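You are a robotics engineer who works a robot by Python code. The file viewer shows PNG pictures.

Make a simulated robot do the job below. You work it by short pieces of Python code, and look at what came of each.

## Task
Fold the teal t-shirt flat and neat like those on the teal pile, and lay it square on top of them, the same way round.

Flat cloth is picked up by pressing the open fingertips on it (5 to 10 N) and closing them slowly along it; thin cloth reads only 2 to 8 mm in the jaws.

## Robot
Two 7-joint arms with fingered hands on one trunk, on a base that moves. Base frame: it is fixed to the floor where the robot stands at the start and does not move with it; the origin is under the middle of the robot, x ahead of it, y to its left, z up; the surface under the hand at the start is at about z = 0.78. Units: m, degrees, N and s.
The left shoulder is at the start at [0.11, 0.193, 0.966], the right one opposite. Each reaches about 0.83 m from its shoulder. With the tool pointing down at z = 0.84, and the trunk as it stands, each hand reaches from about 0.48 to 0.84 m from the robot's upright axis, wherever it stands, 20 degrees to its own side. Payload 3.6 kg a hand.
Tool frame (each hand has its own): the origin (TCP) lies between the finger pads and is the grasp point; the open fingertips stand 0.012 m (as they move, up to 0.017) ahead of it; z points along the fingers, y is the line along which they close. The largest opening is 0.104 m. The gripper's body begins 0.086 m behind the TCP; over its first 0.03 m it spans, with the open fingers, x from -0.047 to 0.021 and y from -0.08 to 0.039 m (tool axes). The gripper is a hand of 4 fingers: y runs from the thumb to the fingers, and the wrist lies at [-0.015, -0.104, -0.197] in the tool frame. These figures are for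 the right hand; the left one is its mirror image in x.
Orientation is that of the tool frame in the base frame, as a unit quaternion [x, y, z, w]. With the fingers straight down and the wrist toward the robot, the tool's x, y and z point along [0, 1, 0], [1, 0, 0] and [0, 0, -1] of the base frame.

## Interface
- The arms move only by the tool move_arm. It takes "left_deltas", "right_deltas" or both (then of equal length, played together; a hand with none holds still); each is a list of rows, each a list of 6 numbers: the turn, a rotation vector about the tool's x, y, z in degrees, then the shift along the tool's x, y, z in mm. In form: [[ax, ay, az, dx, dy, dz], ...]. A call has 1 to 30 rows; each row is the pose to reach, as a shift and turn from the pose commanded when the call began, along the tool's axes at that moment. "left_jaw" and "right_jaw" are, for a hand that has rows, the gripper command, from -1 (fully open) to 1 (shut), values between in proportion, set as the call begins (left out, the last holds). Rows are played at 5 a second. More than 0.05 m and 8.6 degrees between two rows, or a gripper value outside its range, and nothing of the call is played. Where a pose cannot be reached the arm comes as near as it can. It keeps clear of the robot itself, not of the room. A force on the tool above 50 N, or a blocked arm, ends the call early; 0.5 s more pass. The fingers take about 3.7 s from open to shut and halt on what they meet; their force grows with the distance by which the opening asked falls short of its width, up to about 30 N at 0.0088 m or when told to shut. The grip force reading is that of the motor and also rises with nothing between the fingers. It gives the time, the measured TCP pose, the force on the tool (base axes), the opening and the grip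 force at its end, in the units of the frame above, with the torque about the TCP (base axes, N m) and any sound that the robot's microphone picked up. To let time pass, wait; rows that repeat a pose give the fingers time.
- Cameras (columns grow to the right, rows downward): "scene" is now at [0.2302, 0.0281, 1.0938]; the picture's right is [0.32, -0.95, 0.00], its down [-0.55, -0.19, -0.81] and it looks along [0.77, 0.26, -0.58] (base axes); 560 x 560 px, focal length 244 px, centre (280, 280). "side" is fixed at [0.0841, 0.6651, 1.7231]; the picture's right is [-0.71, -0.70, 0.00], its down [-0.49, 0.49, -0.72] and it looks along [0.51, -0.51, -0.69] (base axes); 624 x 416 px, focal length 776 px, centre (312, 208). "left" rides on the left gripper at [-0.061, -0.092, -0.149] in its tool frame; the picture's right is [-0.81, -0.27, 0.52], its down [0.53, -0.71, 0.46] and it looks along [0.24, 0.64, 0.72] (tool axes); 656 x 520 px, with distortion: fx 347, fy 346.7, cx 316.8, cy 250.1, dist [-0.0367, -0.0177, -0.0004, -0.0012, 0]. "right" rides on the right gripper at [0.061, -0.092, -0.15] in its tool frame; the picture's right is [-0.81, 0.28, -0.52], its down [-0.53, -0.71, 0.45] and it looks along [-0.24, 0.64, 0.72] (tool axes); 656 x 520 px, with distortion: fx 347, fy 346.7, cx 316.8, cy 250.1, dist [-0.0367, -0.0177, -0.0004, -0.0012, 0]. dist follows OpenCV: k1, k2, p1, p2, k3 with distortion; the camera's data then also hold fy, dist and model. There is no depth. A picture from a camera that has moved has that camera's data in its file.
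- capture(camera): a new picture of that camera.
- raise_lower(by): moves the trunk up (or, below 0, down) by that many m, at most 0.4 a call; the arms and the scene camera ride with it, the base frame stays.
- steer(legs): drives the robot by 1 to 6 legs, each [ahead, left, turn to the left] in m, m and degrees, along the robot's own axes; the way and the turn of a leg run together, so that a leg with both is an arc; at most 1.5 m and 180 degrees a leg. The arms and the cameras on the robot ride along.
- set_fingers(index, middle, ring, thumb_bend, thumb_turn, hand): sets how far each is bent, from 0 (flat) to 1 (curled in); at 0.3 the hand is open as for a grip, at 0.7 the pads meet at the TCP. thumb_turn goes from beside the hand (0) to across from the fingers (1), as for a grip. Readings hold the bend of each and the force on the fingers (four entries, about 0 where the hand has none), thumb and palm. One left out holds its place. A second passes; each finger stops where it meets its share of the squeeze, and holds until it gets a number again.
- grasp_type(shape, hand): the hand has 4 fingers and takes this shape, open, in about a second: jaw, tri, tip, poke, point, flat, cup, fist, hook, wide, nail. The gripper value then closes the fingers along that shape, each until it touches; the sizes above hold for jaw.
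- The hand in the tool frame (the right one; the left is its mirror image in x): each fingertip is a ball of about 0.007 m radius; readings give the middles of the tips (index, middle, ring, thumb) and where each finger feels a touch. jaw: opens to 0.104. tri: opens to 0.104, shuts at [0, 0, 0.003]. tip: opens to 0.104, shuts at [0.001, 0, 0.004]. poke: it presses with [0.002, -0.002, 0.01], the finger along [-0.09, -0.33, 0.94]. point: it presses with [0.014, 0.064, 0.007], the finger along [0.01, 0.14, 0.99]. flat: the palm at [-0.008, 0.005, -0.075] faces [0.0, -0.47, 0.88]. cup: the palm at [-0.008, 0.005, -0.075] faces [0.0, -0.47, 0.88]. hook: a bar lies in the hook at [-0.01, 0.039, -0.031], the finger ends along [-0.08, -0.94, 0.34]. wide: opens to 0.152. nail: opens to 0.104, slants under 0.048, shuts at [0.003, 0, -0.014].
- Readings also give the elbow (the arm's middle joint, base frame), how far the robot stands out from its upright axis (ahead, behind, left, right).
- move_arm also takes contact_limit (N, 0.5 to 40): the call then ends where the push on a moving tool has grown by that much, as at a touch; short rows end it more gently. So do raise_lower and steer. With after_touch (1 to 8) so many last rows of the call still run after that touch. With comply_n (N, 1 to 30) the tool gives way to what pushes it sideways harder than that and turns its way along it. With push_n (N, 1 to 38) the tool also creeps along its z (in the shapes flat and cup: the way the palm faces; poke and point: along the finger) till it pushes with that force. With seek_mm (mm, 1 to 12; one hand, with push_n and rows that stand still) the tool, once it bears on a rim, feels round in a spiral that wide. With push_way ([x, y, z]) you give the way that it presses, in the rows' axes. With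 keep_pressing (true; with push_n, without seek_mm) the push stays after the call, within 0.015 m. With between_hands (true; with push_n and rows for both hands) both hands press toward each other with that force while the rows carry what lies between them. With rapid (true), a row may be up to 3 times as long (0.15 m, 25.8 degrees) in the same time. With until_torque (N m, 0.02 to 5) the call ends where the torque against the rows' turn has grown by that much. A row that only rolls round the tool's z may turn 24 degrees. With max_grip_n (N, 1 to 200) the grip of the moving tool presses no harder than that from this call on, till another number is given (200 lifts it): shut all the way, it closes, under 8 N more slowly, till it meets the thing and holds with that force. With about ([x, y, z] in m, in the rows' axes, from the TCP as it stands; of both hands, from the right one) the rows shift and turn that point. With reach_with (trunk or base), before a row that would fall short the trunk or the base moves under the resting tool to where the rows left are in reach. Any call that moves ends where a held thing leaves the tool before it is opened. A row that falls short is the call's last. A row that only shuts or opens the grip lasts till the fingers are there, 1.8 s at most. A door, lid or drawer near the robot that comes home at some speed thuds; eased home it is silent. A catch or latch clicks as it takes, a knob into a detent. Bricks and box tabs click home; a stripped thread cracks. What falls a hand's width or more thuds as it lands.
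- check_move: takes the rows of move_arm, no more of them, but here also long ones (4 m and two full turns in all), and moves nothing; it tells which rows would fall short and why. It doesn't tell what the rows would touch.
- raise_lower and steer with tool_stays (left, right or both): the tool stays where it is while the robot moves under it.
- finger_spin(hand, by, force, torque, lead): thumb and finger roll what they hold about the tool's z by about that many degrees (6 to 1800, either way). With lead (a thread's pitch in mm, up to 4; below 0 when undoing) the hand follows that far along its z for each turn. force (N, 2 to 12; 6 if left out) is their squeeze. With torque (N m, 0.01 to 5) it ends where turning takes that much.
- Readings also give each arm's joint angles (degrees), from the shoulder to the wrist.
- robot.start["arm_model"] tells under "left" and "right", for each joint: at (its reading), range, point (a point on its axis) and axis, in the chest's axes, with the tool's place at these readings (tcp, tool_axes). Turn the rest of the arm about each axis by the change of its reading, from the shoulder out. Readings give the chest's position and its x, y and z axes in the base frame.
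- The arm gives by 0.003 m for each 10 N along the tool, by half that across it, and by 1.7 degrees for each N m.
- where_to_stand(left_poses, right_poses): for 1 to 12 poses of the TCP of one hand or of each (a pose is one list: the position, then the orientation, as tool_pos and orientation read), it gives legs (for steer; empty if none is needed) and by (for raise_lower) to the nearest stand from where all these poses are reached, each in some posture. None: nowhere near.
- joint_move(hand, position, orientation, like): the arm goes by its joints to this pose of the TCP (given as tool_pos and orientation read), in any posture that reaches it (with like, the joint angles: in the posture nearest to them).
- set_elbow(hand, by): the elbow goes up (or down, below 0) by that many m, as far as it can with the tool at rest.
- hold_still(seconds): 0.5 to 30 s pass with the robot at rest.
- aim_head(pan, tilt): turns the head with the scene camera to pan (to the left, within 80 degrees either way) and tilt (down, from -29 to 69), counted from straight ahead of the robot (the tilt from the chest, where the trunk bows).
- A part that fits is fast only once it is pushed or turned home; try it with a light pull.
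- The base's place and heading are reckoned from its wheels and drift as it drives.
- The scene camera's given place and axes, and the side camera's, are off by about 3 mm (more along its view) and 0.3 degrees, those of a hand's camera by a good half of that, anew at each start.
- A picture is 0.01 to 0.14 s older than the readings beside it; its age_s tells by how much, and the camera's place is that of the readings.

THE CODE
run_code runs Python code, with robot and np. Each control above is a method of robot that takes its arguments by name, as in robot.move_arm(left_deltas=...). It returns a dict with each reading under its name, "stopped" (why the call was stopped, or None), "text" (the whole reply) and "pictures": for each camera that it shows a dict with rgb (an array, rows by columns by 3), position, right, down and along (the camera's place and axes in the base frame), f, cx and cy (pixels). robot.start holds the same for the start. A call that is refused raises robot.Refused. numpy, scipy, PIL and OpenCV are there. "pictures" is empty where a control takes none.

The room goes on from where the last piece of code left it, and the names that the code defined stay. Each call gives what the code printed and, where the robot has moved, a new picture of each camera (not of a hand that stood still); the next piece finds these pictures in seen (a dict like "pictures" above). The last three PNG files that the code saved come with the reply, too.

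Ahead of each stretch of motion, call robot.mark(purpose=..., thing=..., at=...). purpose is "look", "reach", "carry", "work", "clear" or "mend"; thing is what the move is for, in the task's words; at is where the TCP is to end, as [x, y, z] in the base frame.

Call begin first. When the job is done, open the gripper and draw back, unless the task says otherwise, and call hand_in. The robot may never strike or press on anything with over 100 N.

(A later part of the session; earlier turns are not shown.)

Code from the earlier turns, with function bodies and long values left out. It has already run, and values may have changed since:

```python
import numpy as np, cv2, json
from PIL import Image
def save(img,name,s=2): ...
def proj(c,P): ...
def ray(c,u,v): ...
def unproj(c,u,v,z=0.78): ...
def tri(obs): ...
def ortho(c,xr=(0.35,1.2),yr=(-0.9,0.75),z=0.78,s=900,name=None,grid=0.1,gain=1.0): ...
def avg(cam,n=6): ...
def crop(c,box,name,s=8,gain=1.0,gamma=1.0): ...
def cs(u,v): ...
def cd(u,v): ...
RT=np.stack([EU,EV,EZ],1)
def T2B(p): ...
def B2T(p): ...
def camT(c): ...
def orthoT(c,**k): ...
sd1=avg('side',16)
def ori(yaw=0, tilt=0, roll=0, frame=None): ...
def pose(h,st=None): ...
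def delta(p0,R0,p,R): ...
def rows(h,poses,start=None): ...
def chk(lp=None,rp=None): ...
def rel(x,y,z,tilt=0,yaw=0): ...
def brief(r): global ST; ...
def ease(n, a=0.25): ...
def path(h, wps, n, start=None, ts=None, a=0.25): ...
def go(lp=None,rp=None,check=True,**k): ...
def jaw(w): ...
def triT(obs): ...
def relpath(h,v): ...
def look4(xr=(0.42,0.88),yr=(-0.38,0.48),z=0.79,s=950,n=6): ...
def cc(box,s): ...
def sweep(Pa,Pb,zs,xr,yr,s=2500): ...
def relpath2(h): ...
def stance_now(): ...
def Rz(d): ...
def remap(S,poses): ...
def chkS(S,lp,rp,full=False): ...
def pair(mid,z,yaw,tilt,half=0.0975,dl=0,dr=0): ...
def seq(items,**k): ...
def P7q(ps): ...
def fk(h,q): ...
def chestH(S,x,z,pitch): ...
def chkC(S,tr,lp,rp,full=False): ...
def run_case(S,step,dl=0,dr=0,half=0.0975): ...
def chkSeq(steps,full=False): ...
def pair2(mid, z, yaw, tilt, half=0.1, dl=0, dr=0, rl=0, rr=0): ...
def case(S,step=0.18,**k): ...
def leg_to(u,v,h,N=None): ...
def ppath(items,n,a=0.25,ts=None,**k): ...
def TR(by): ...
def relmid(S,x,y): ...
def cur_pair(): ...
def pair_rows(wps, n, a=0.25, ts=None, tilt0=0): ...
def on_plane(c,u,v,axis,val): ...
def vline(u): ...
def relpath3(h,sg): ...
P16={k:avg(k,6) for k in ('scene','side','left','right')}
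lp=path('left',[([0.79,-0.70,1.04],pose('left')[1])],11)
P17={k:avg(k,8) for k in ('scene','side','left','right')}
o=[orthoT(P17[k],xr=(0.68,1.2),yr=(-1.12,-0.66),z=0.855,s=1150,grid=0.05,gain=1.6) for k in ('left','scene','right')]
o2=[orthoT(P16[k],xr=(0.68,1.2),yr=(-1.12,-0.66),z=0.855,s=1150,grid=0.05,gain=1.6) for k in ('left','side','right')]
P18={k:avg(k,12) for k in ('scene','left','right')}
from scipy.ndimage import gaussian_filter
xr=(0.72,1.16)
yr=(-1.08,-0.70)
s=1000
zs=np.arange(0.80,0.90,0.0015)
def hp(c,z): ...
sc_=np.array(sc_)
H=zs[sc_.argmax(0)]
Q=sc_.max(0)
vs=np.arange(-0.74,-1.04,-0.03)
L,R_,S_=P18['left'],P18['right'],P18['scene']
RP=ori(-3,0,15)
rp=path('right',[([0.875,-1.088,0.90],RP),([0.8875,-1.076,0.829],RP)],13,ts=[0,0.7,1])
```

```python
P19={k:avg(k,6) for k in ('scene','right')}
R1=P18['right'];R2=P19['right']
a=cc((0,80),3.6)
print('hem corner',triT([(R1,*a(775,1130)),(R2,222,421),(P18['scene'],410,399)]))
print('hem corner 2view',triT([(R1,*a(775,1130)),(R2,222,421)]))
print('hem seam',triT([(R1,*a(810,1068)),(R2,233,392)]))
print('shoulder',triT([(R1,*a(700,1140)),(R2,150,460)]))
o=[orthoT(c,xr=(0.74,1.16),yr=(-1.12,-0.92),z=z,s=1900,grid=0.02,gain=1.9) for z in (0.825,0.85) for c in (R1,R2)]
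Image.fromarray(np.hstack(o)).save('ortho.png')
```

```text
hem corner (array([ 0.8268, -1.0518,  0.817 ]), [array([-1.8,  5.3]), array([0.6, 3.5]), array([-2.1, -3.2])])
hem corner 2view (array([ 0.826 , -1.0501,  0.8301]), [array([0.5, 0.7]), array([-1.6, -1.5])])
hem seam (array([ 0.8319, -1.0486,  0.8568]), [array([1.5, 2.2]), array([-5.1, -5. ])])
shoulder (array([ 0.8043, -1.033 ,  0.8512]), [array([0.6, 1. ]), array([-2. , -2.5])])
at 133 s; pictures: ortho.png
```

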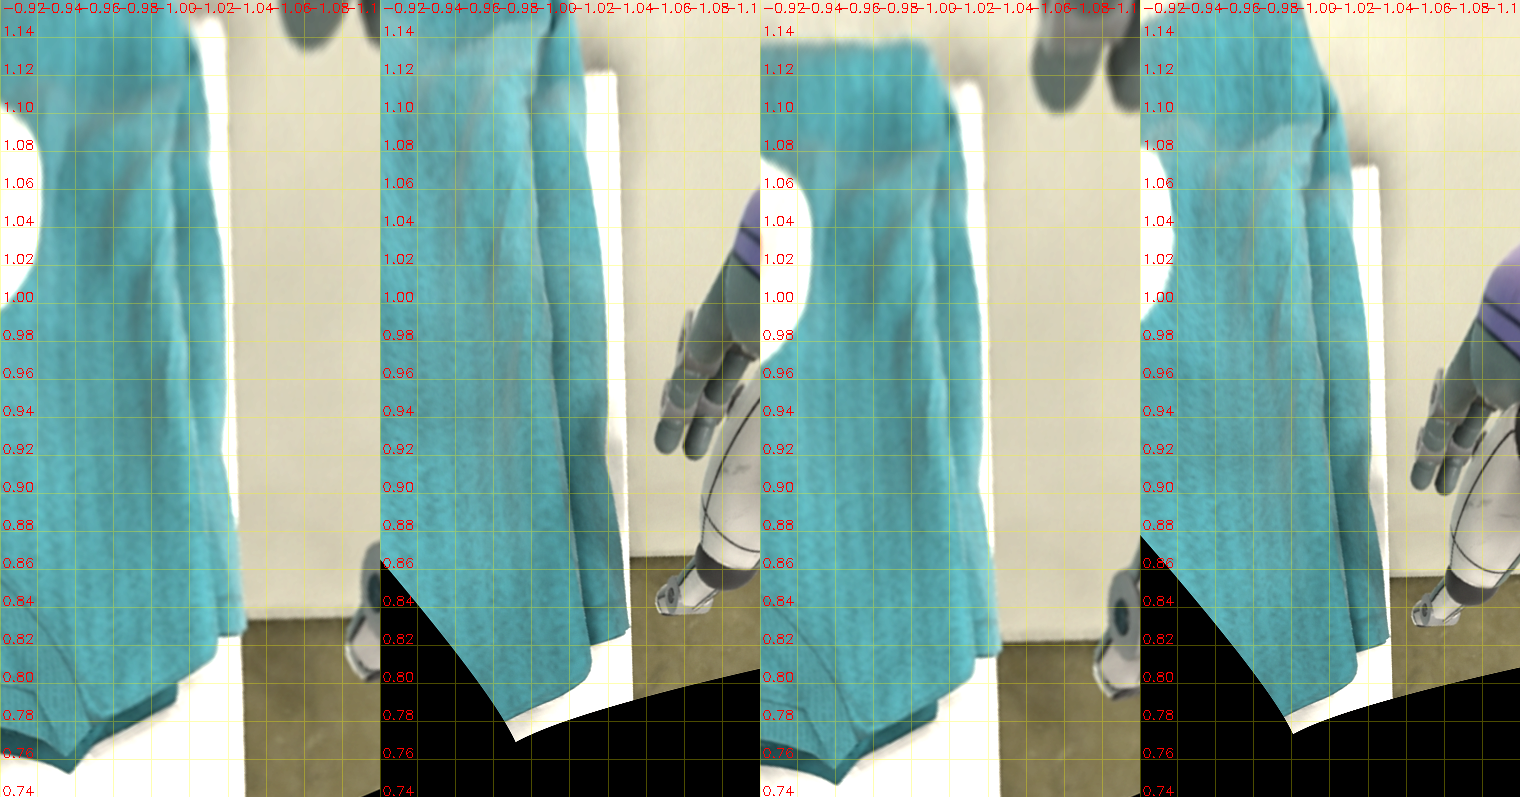

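```python
robot.mark(purpose='work',thing='folded teal t-shirt: square the right edge',at=list(T2B([0.8875,-1.018,0.846])))
rp=path('right',[([0.8875,-1.056,0.828],RP),([0.8875,-1.037,0.836],RP),([0.8875,-1.018,0.846],RP)],12)
r=go(None,rp,contact_limit=3)
P20={k:avg(k,4) for k in ('scene','right','left')}
crop(P20['scene'],(240,280,460,460),'c1.png',5.5,1.7,0.85)
```

```text
t 136.5 stopped None
left T [ 0.7907 -0.7002  1.0406] zT [ 0.18 -0.04 -0.98] yT [0.98 0.03 0.18] F [-0.3 -0.1  0.1] w 0.0979 g 0.1 ff [0.0, 0.0, 0.0, 0.0, 0.1, 0.1]
    q [132.0, 41.8, -90.7, 140.6, 56.2, -95.7, 102.3] elbowT [ 0.683 -0.391  1.222]
right T [ 0.8883 -1.0183  0.8466] zT [ 0.02  0.26 -0.97] yT [ 1.   -0.06  0.  ] F [-0.3 -1.6  0.2] w 0.069 g 0.0 ff [0.0, 0.0, 0.0, 0.1, 0.0, 0.0]
    q [109.4, 64.2, -102.6, 104.1, 55.7, -36.2, 62.9] elbowT [ 0.551 -1.225  1.131]
baseT [ 0.347 -0.752] -3.1 chest [ 0.4   -0.756  1.173]
  >> right joints allow a turn about the tool's z of: [170.0, -10.0]
at 137 s; pictures: scene, right, side, c1.png
```

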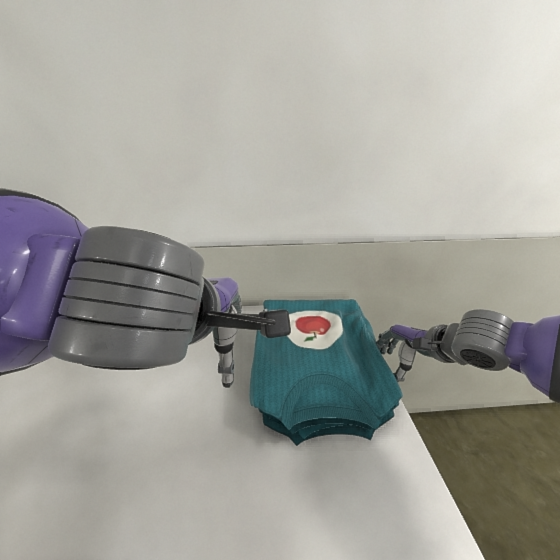

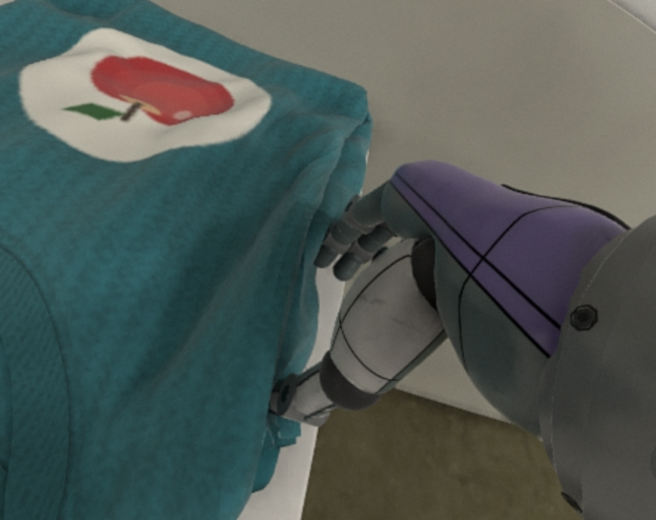

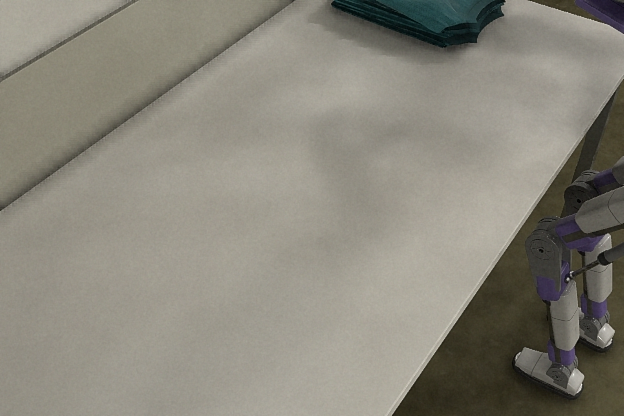

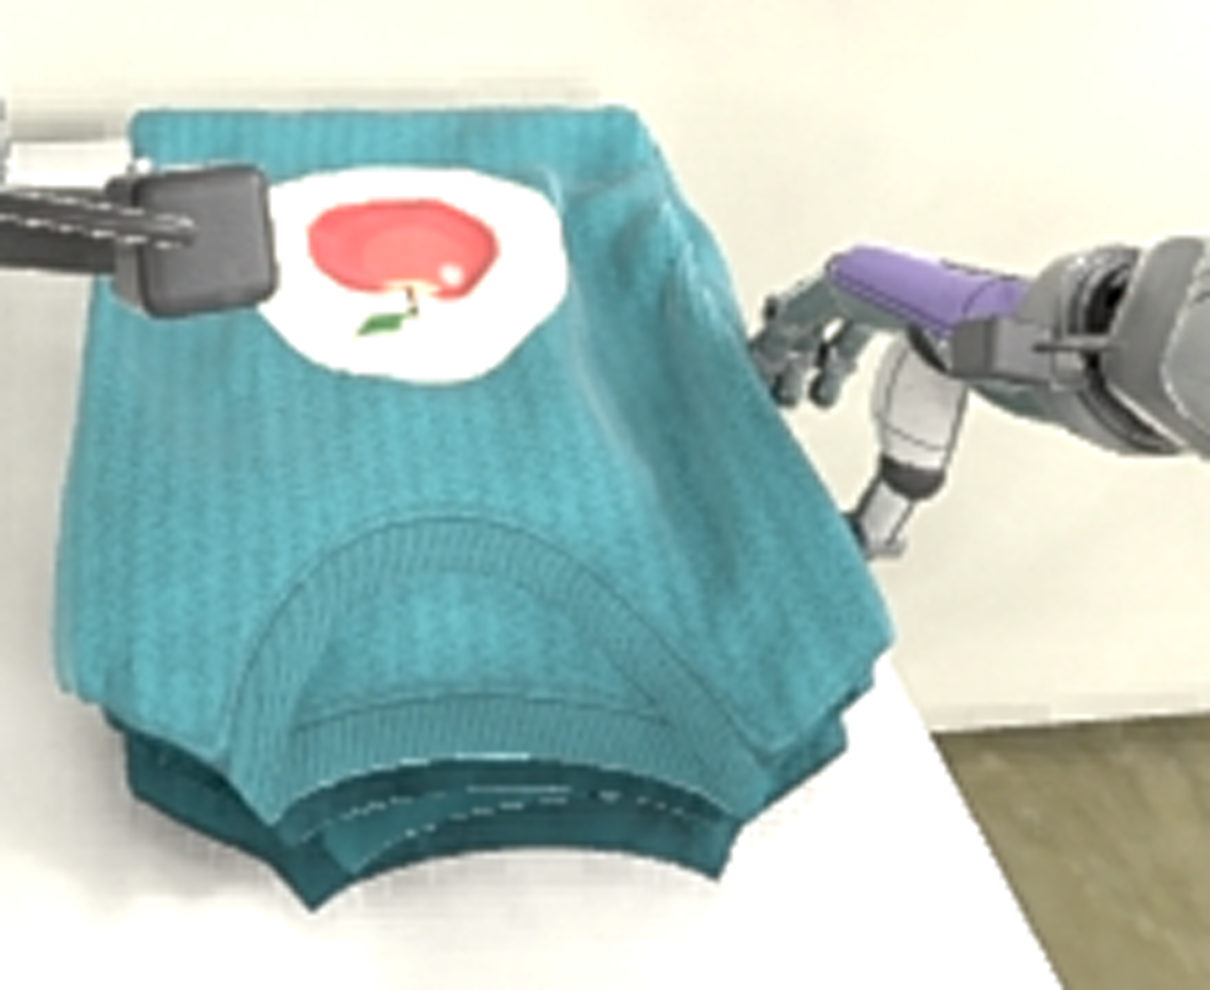

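```python
sd=avg('side',10)
A=P17['side']['rgb'][0:60,320:520]; B=sd['rgb'][0:60,320:520]; C=sd1['rgb'][0:60,320:520]
im=np.vstack([C,A,B]).astype(float)/255; im=np.clip(im*2.4,0,1)**0.85
Image.fromarray(cv2.resize((im*255).astype(np.uint8),None,fx=7,fy=7,interpolation=cv2.INTER_CUBIC)).save('c1.png')
o=[orthoT(c,xr=(0.72,1.16),yr=(-1.08,-0.66),z=0.84,s=1250,grid=0.05,gain=1.8) for c in (P18['left'],P20['left'],P20['scene'])]
Image.fromarray(np.hstack(o)).save('ortho.png')
crop(P20['left'],(340,70,656,440),'c2.png',3.6,2.0,0.9)
```

```text
at 137 s; pictures: c1.png, ortho.png, c2.png
```

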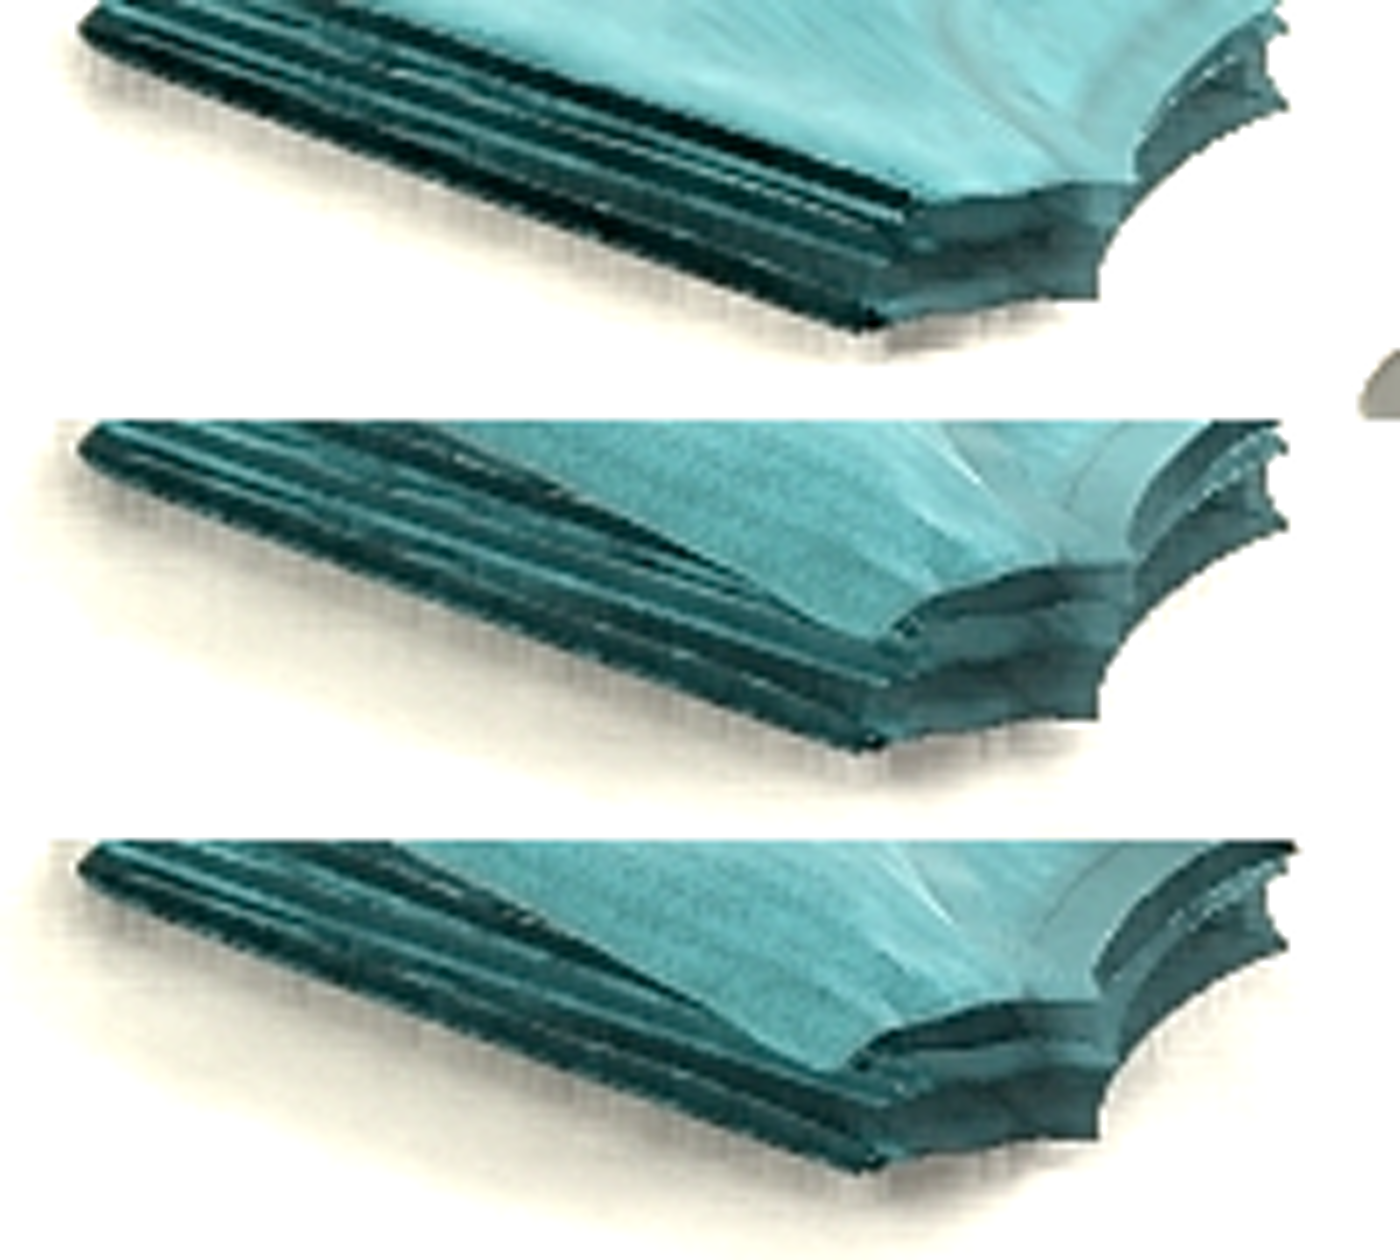

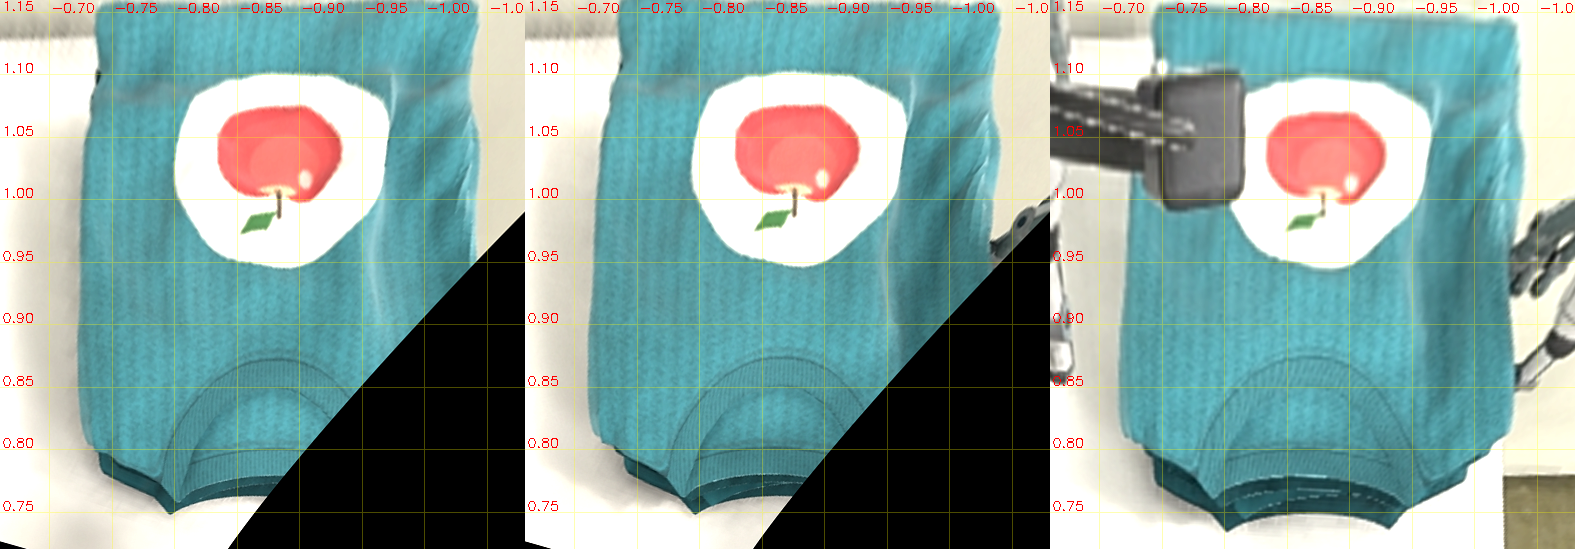

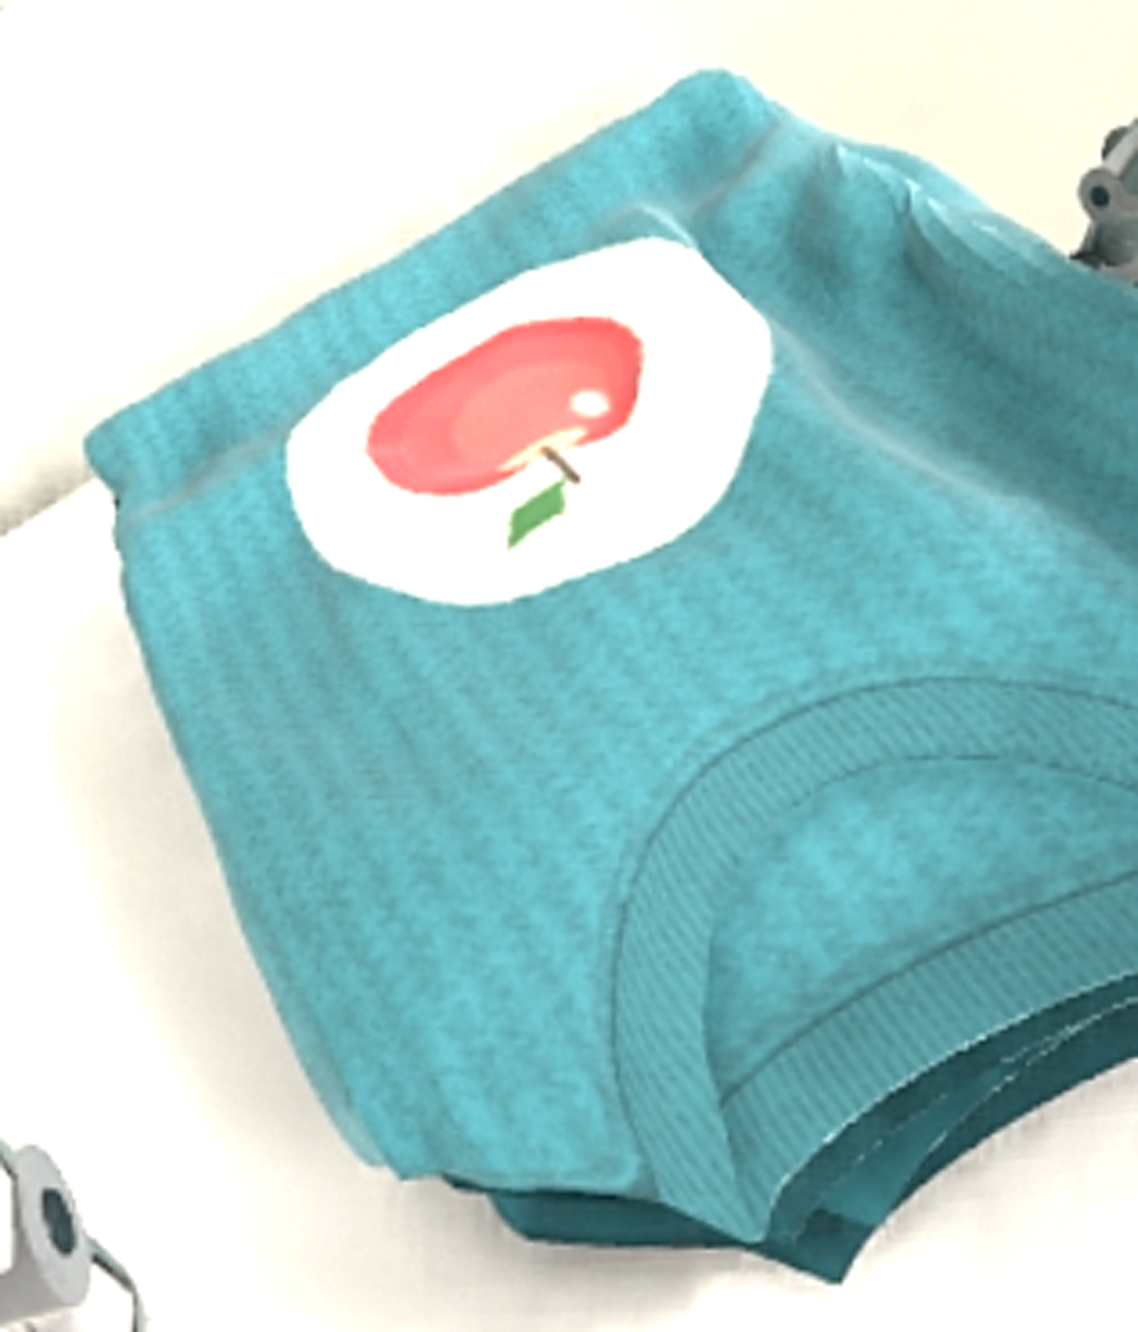

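```python
LP=ori(5,0,-15)
robot.mark(purpose='mend',thing='folded teal t-shirt and top of the pile: square from the left',at=list(T2B([0.8875,-0.731,0.846])))
lp=path('left',[([0.875,-0.675,0.90],LP),([0.8875,-0.686,0.83],LP)],13,ts=[0,0.7,1])
r=go(lp,None,left_jaw=jaw(0.07))
if r:
    lp=path('left',[([0.8875,-0.703,0.83],LP),([0.8875,-0.717,0.838],LP),([0.8875,-0.731,0.846],LP)],10)
    rp=[(T2B([0.8875,-1.0183-0.012*min(1,(i+1)/5),0.8466]),RP) for i in range(10)]
    r=go(lp,rp,contact_limit=4)
P21={k:avg(k,6) for k in ('scene','right','left','side')}
A=P21['side']['rgb'][0:60,320:520]; C=sd1['rgb'][0:60,320:520]
im=np.vstack([C,A]).astype(float)/255; im=np.clip(im*2.4,0,1)**0.85
Image.fromarray(cv2.resize((im*255).astype(np.uint8),None,fx=7,fy=7,interpolation=cv2.INTER_CUBIC)).save('c2.png')
crop(P21['scene'],(220,280,440,460),'c1.png',5.5,1.7,0.85)
```

```text
t 139.4 stopped None
left T [ 0.8874 -0.6863  0.8298] zT [ 0.02 -0.26 -0.97] yT [ 1.    0.09 -0.  ] F [-0.4 -0.1 -0.2] w 0.0699 g 0.1 ff [0.0, 0.0, 0.1, 0.0, 0.1, 0.1]
    q [104.7, 45.3, -100.9, 111.7, 33.4, -58.5, 99.0] elbowT [ 0.67  -0.375  1.101]
right T [ 0.8885 -1.0181  0.8466] zT [ 0.02  0.26 -0.97] yT [ 1.   -0.06  0.  ] F [ 0.5 -0.8  0.8] w 0.0449 g 0.6 ff [0.0, 0.0, 0.0, 0.0, 0.1, 0.0]
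    q [109.3, 64.2, -102.5, 104.1, 55.6, -36.2, 63.1] elbowT [ 0.552 -1.225  1.131]
baseT [ 0.347 -0.752] -3.1 chest [ 0.4   -0.756  1.173]
  >> left joints allow a turn about the tool's z of: [60.0, -120.0]
t 142.5 stopped stopped in row 10 (left hand): the force on the tool changed by as much as was asked; the commanded pose now lies on the row's line, as far along as the tool got
left T [ 0.8869 -0.7302  0.8464] zT [ 0.02 -0.26 -0.97] yT [ 1.    0.09 -0.  ] F [-0.6  1.   0.5] w 0.0498 g 10.1 ff [0.1, 0.1, 0.0, 0.0, 0.7, 0.1]
    q [106.0, 38.5, -99.5, 110.7, 35.2, -63.8, 101.2] elbowT [ 0.692 -0.406  1.103]
right T [ 0.8874 -1.0306  0.8468] zT [ 0.01  0.25 -0.97] yT [ 1.   -0.05  0.  ] F [0.4 0.  0.2] w 0.0683 g 0.1 ff [0.1, 0.1, 0.1, 0.1, 0.1, 0.1]
    q [109.6, 65.3, -102.9, 103.2, 57.9, -35.2, 59.3] elbowT [ 0.546 -1.228  1.133]
baseT [ 0.347 -0.752] -3.1 chest [ 0.4   -0.756  1.173]
  >> left joints allow a turn about the tool's z of: [60.0, -110.0]
  >> right joints allow a turn about the tool's z of: [170.0, -10.0]
  >> stopped in row 10 (left hand): the force on the tool changed by as much as was asked; the commanded pose now lies on the row's line, as far along as the tool got
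at 143 s; pictures: scene, right, left, side, c2.png, c1.png
```

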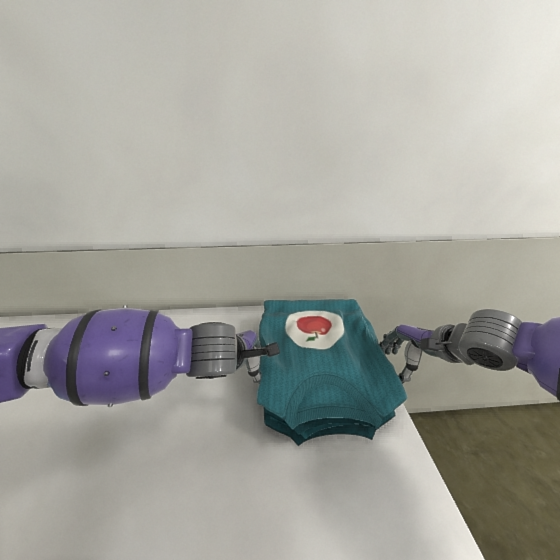

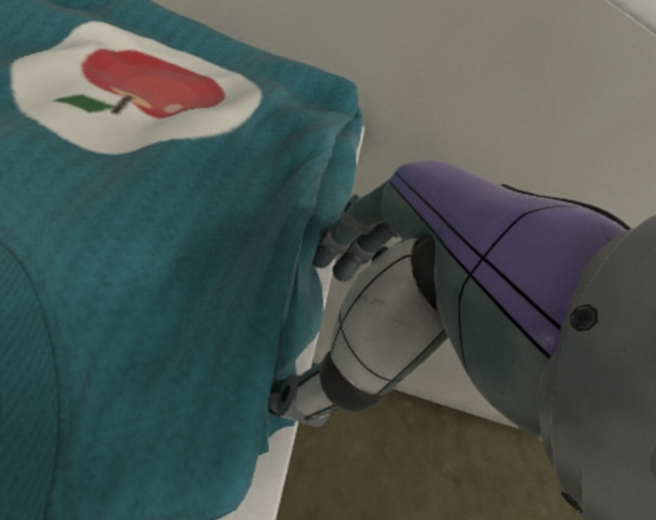

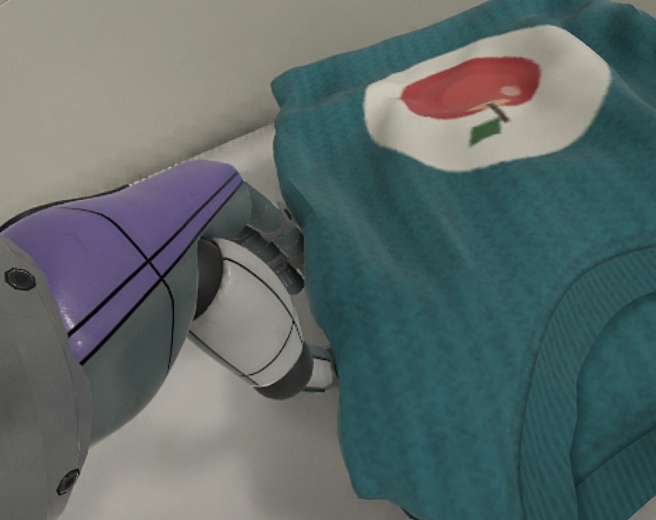

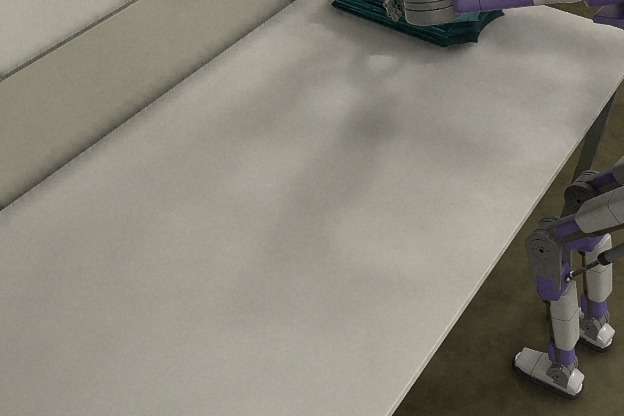

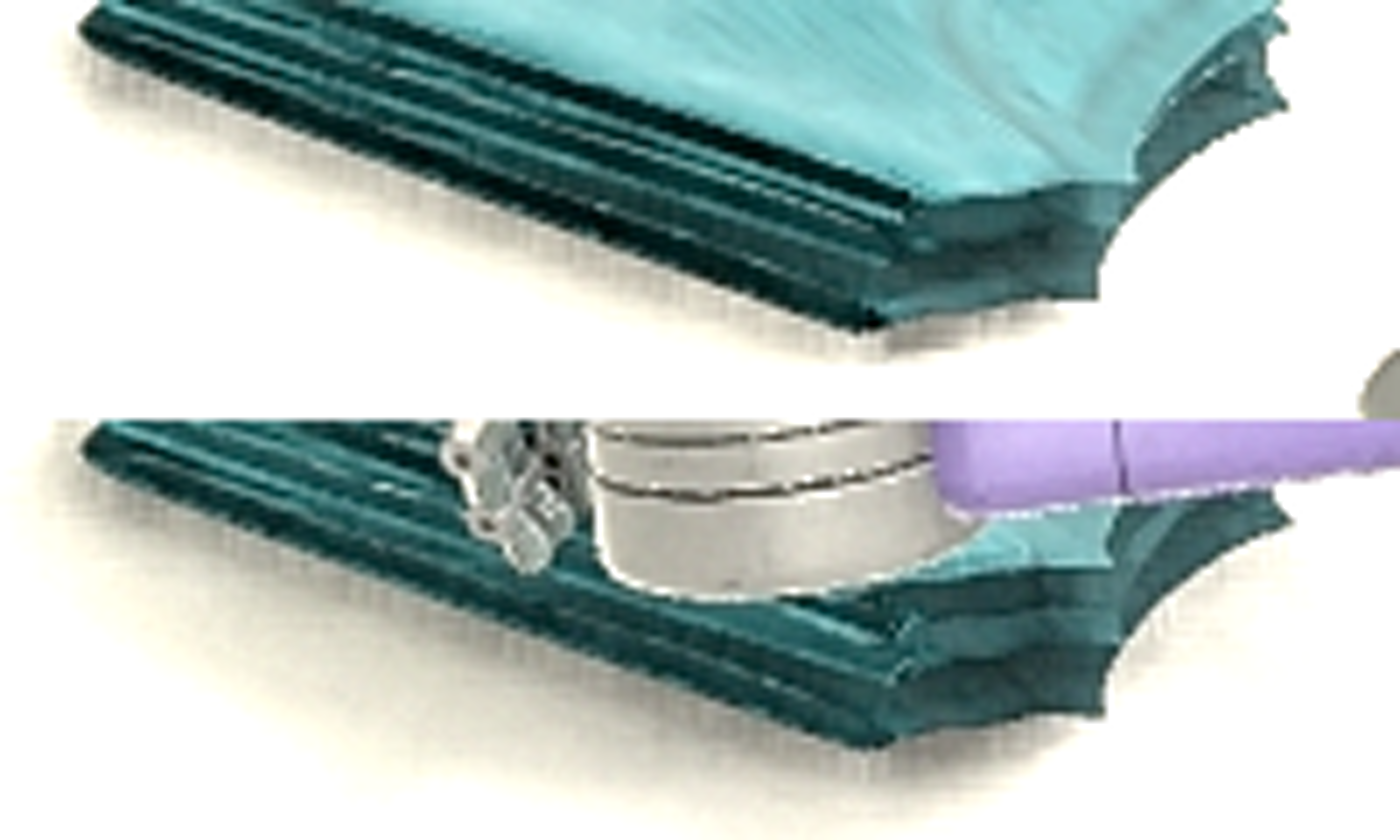

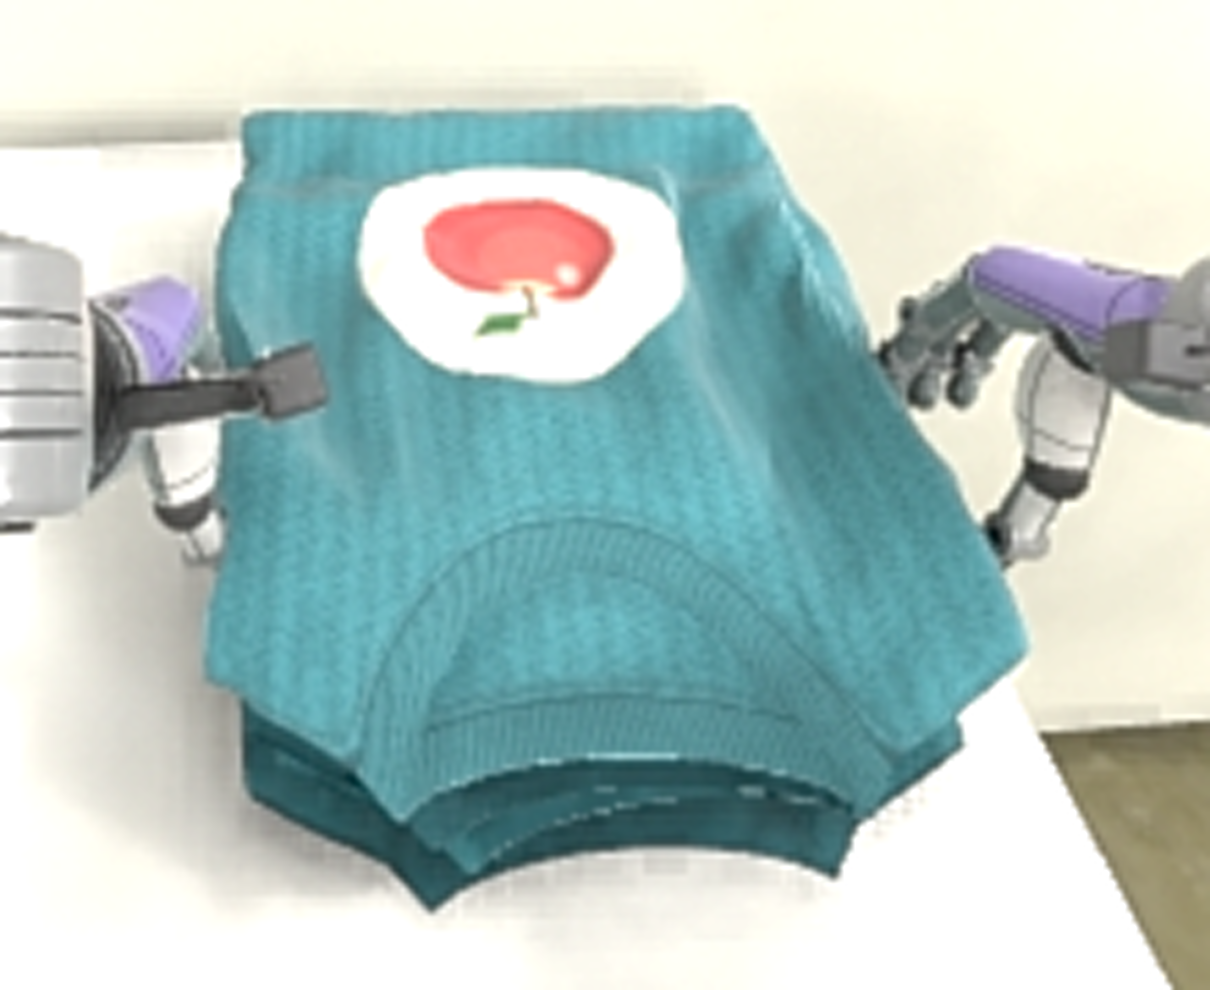

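```python
robot.mark(purpose='clear',thing='folded teal t-shirt on the pile',at=list(T2B([0.80,-0.67,1.03])))
lp=path('left',[([0.887,-0.70,0.844],LP),([0.885,-0.672,0.85],LP),([0.865,-0.655,0.92],LP),([0.80,-0.67,1.03],ori(3,10,-6))],20,ts=[0,0.22,0.38,0.62,1],a=0.2)
rp=path('right',[([0.887,-1.058,0.845],RP),([0.885,-1.085,0.85],RP),([0.865,-1.10,0.92],RP),([0.80,-1.08,1.03],ori(3,10,6))],20,ts=[0,0.22,0.38,0.62,1],a=0.2)
r=go(lp,rp,left_jaw=-1,right_jaw=-1)
P22={k:avg(k,8) for k in ('scene','right','left','side')}
o=[orthoT(P22[k],xr=(0.72,1.16),yr=(-1.10,-0.68),z=0.845,s=1250,grid=0.05,gain=1.8) for k in ('left','scene','right')]
o2=[orthoT(P18[k],xr=(0.72,1.16),yr=(-1.10,-0.68),z=0.845,s=1250,grid=0.05,gain=1.8) for k in ('left','scene','right')]
Image.fromarray(np.vstack([np.hstack(o),np.hstack(o2)])).save('ortho.png')
A=P22['side']['rgb'][0:60,320:520]; C=sd1['rgb'][0:60,320:520]
im=np.vstack([C,A]).astype(float)/255; im=np.clip(im*2.4,0,1)**0.85
Image.fromarray(cv2.resize((im*255).astype(np.uint8),None,fx=7,fy=7,interpolation=cv2.INTER_CUBIC)).save('c2.png')
```

```text
t 147.2 stopped None
left T [ 0.7988 -0.6702  1.0289] zT [ 0.18 -0.09 -0.98] yT [0.98 0.07 0.17] F [-0.4  0.1  0.2] w 0.1023 g 0.1 ff [0.0, 0.0, 0.1, 0.1, 0.0, 0.0]
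    q [128.7, 50.4, -91.2, 142.6, 51.9, -91.1, 100.6] elbowT [ 0.657 -0.354  1.203]
right T [ 0.7995 -1.0797  1.0302] zT [ 0.17  0.11 -0.98] yT [0.98 0.03 0.17] F [ 0.2 -0.1  0. ] w 0.1039 g 0.1 ff [0.0, 0.0, 0.0, 0.1, 0.0, 0.0]
    q [124.7, 90.8, -87.9, 129.1, 71.2, -55.2, 41.9] elbowT [ 0.415 -1.263  1.168]
baseT [ 0.347 -0.752] -3.1 chest [ 0.4   -0.756  1.174]
  >> left joints allow a turn about the tool's z of: [260.0, -70.0]
  >> right joints allow a turn about the tool's z of: [130.0, -200.0]
at 147 s; pictures: scene, right, left, side, ortho.png, c2.png
```

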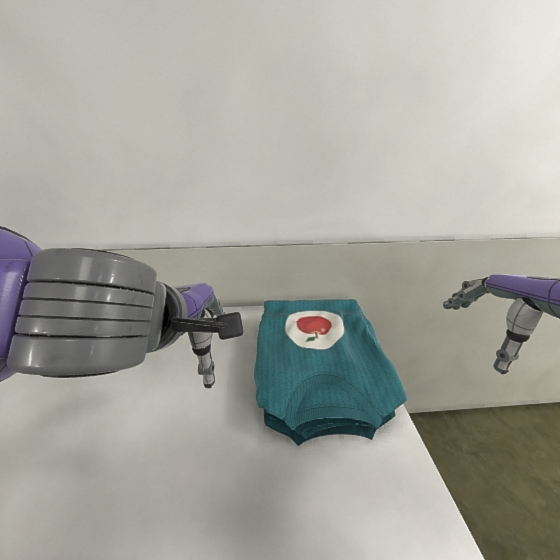

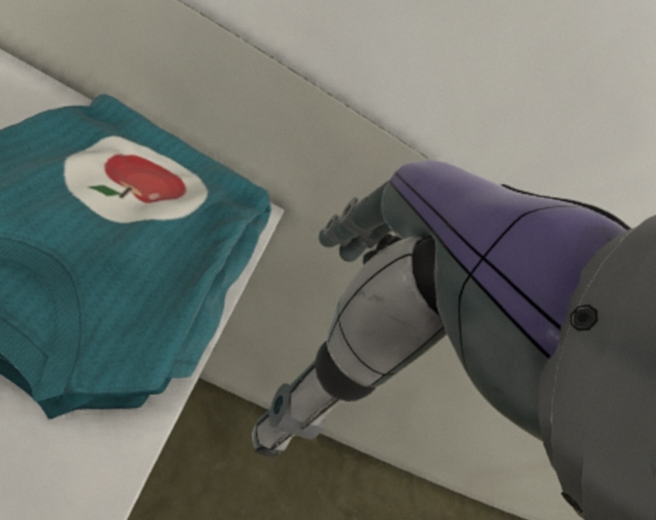

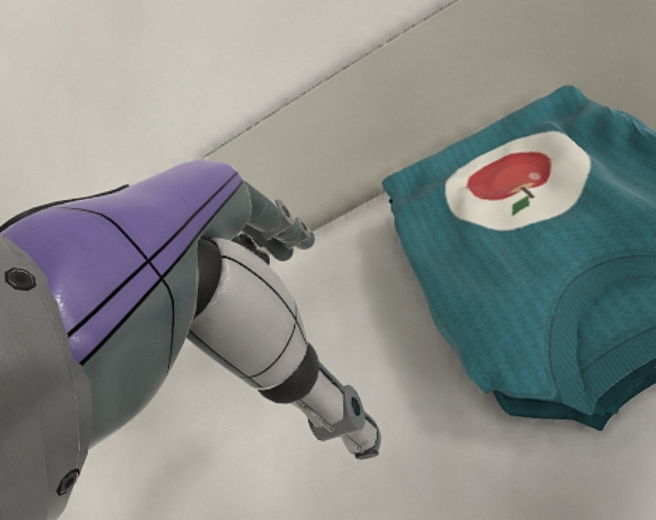

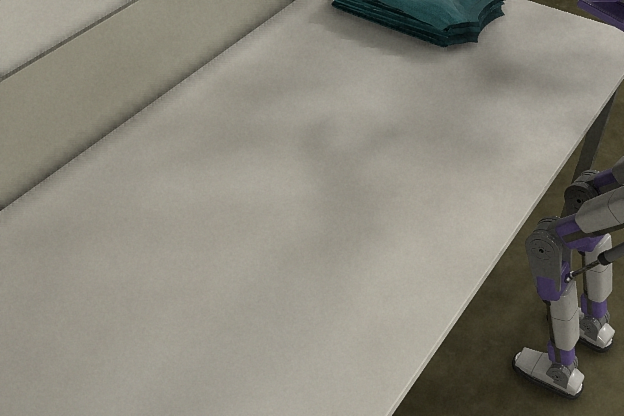

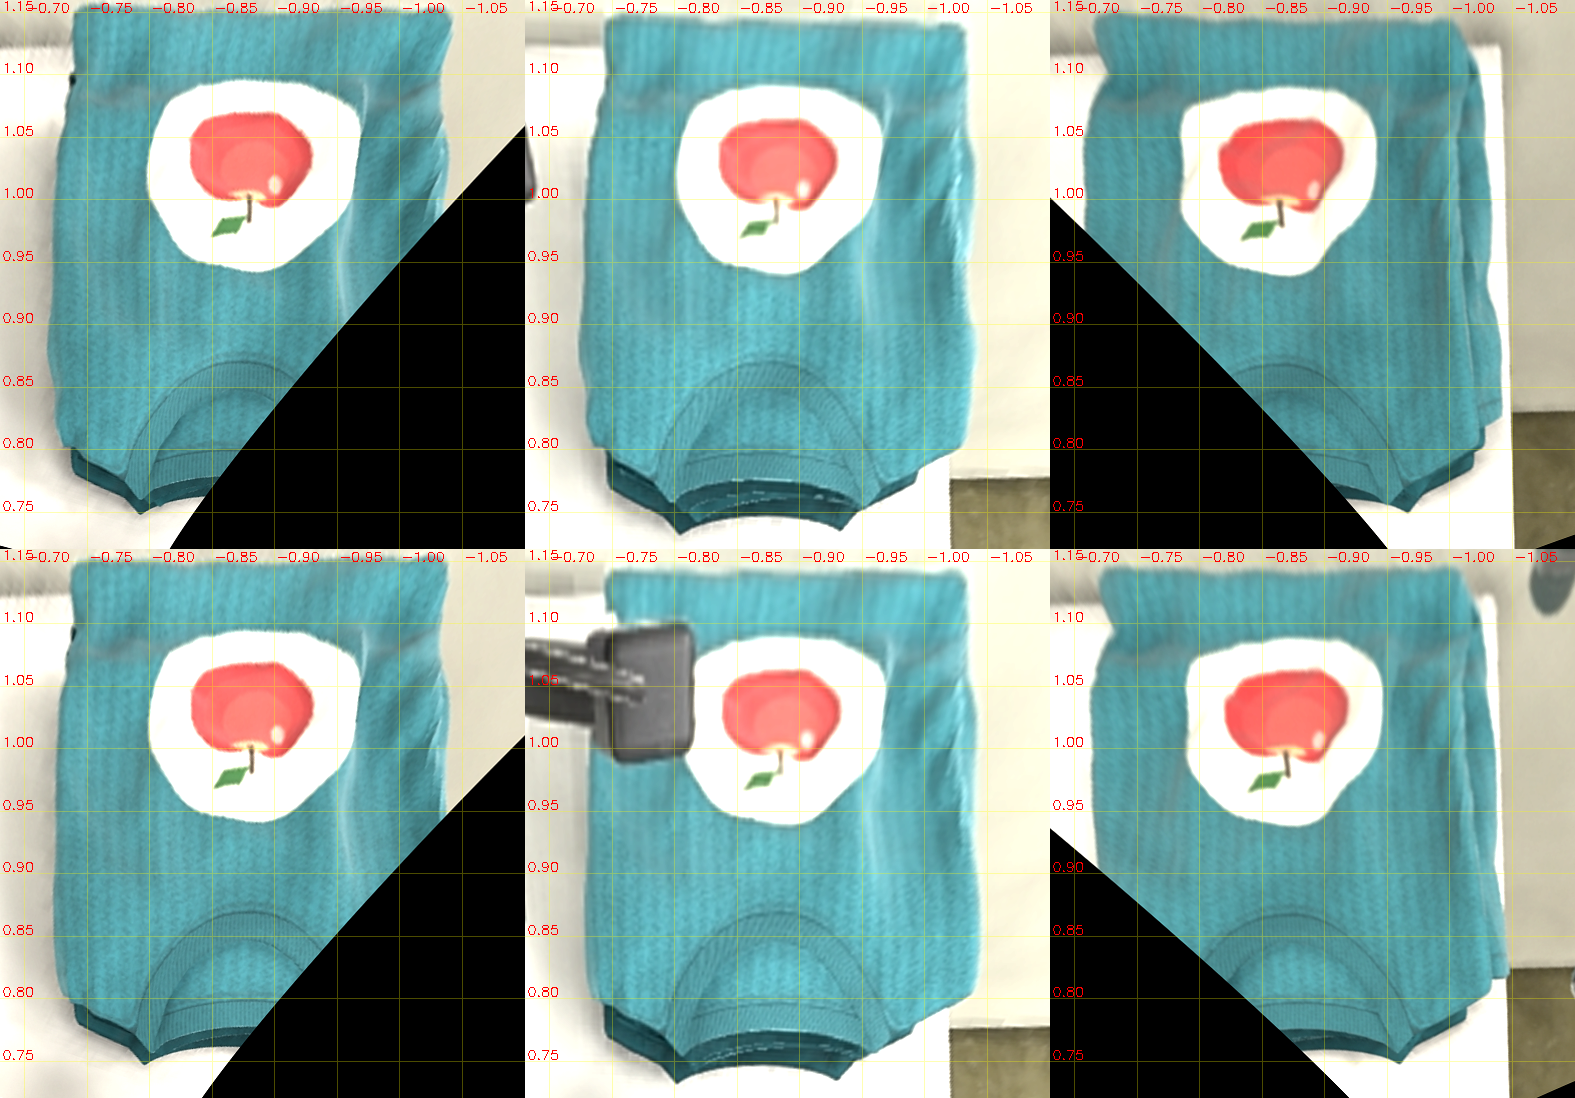

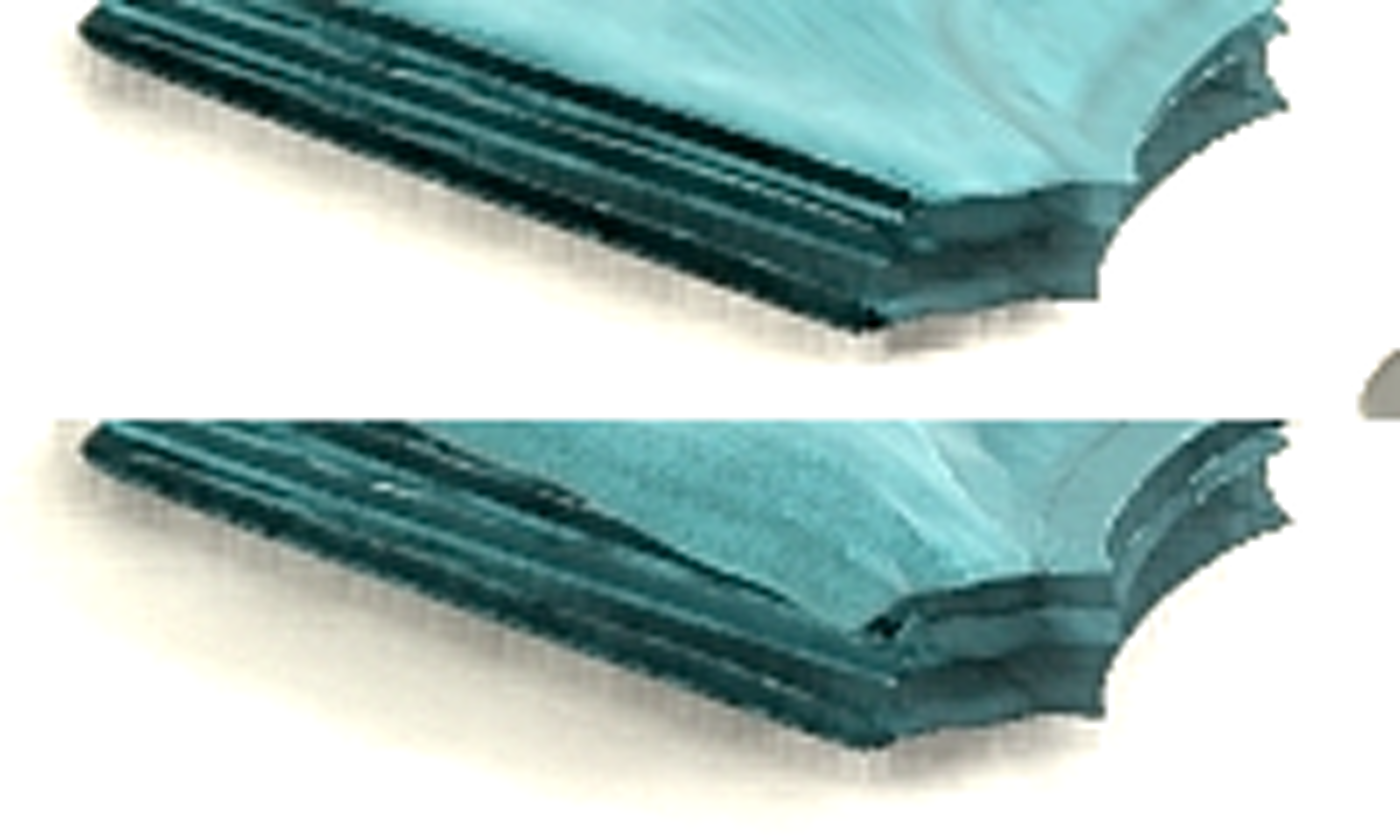

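Request:
hand_in()

```text
Handed in.
```

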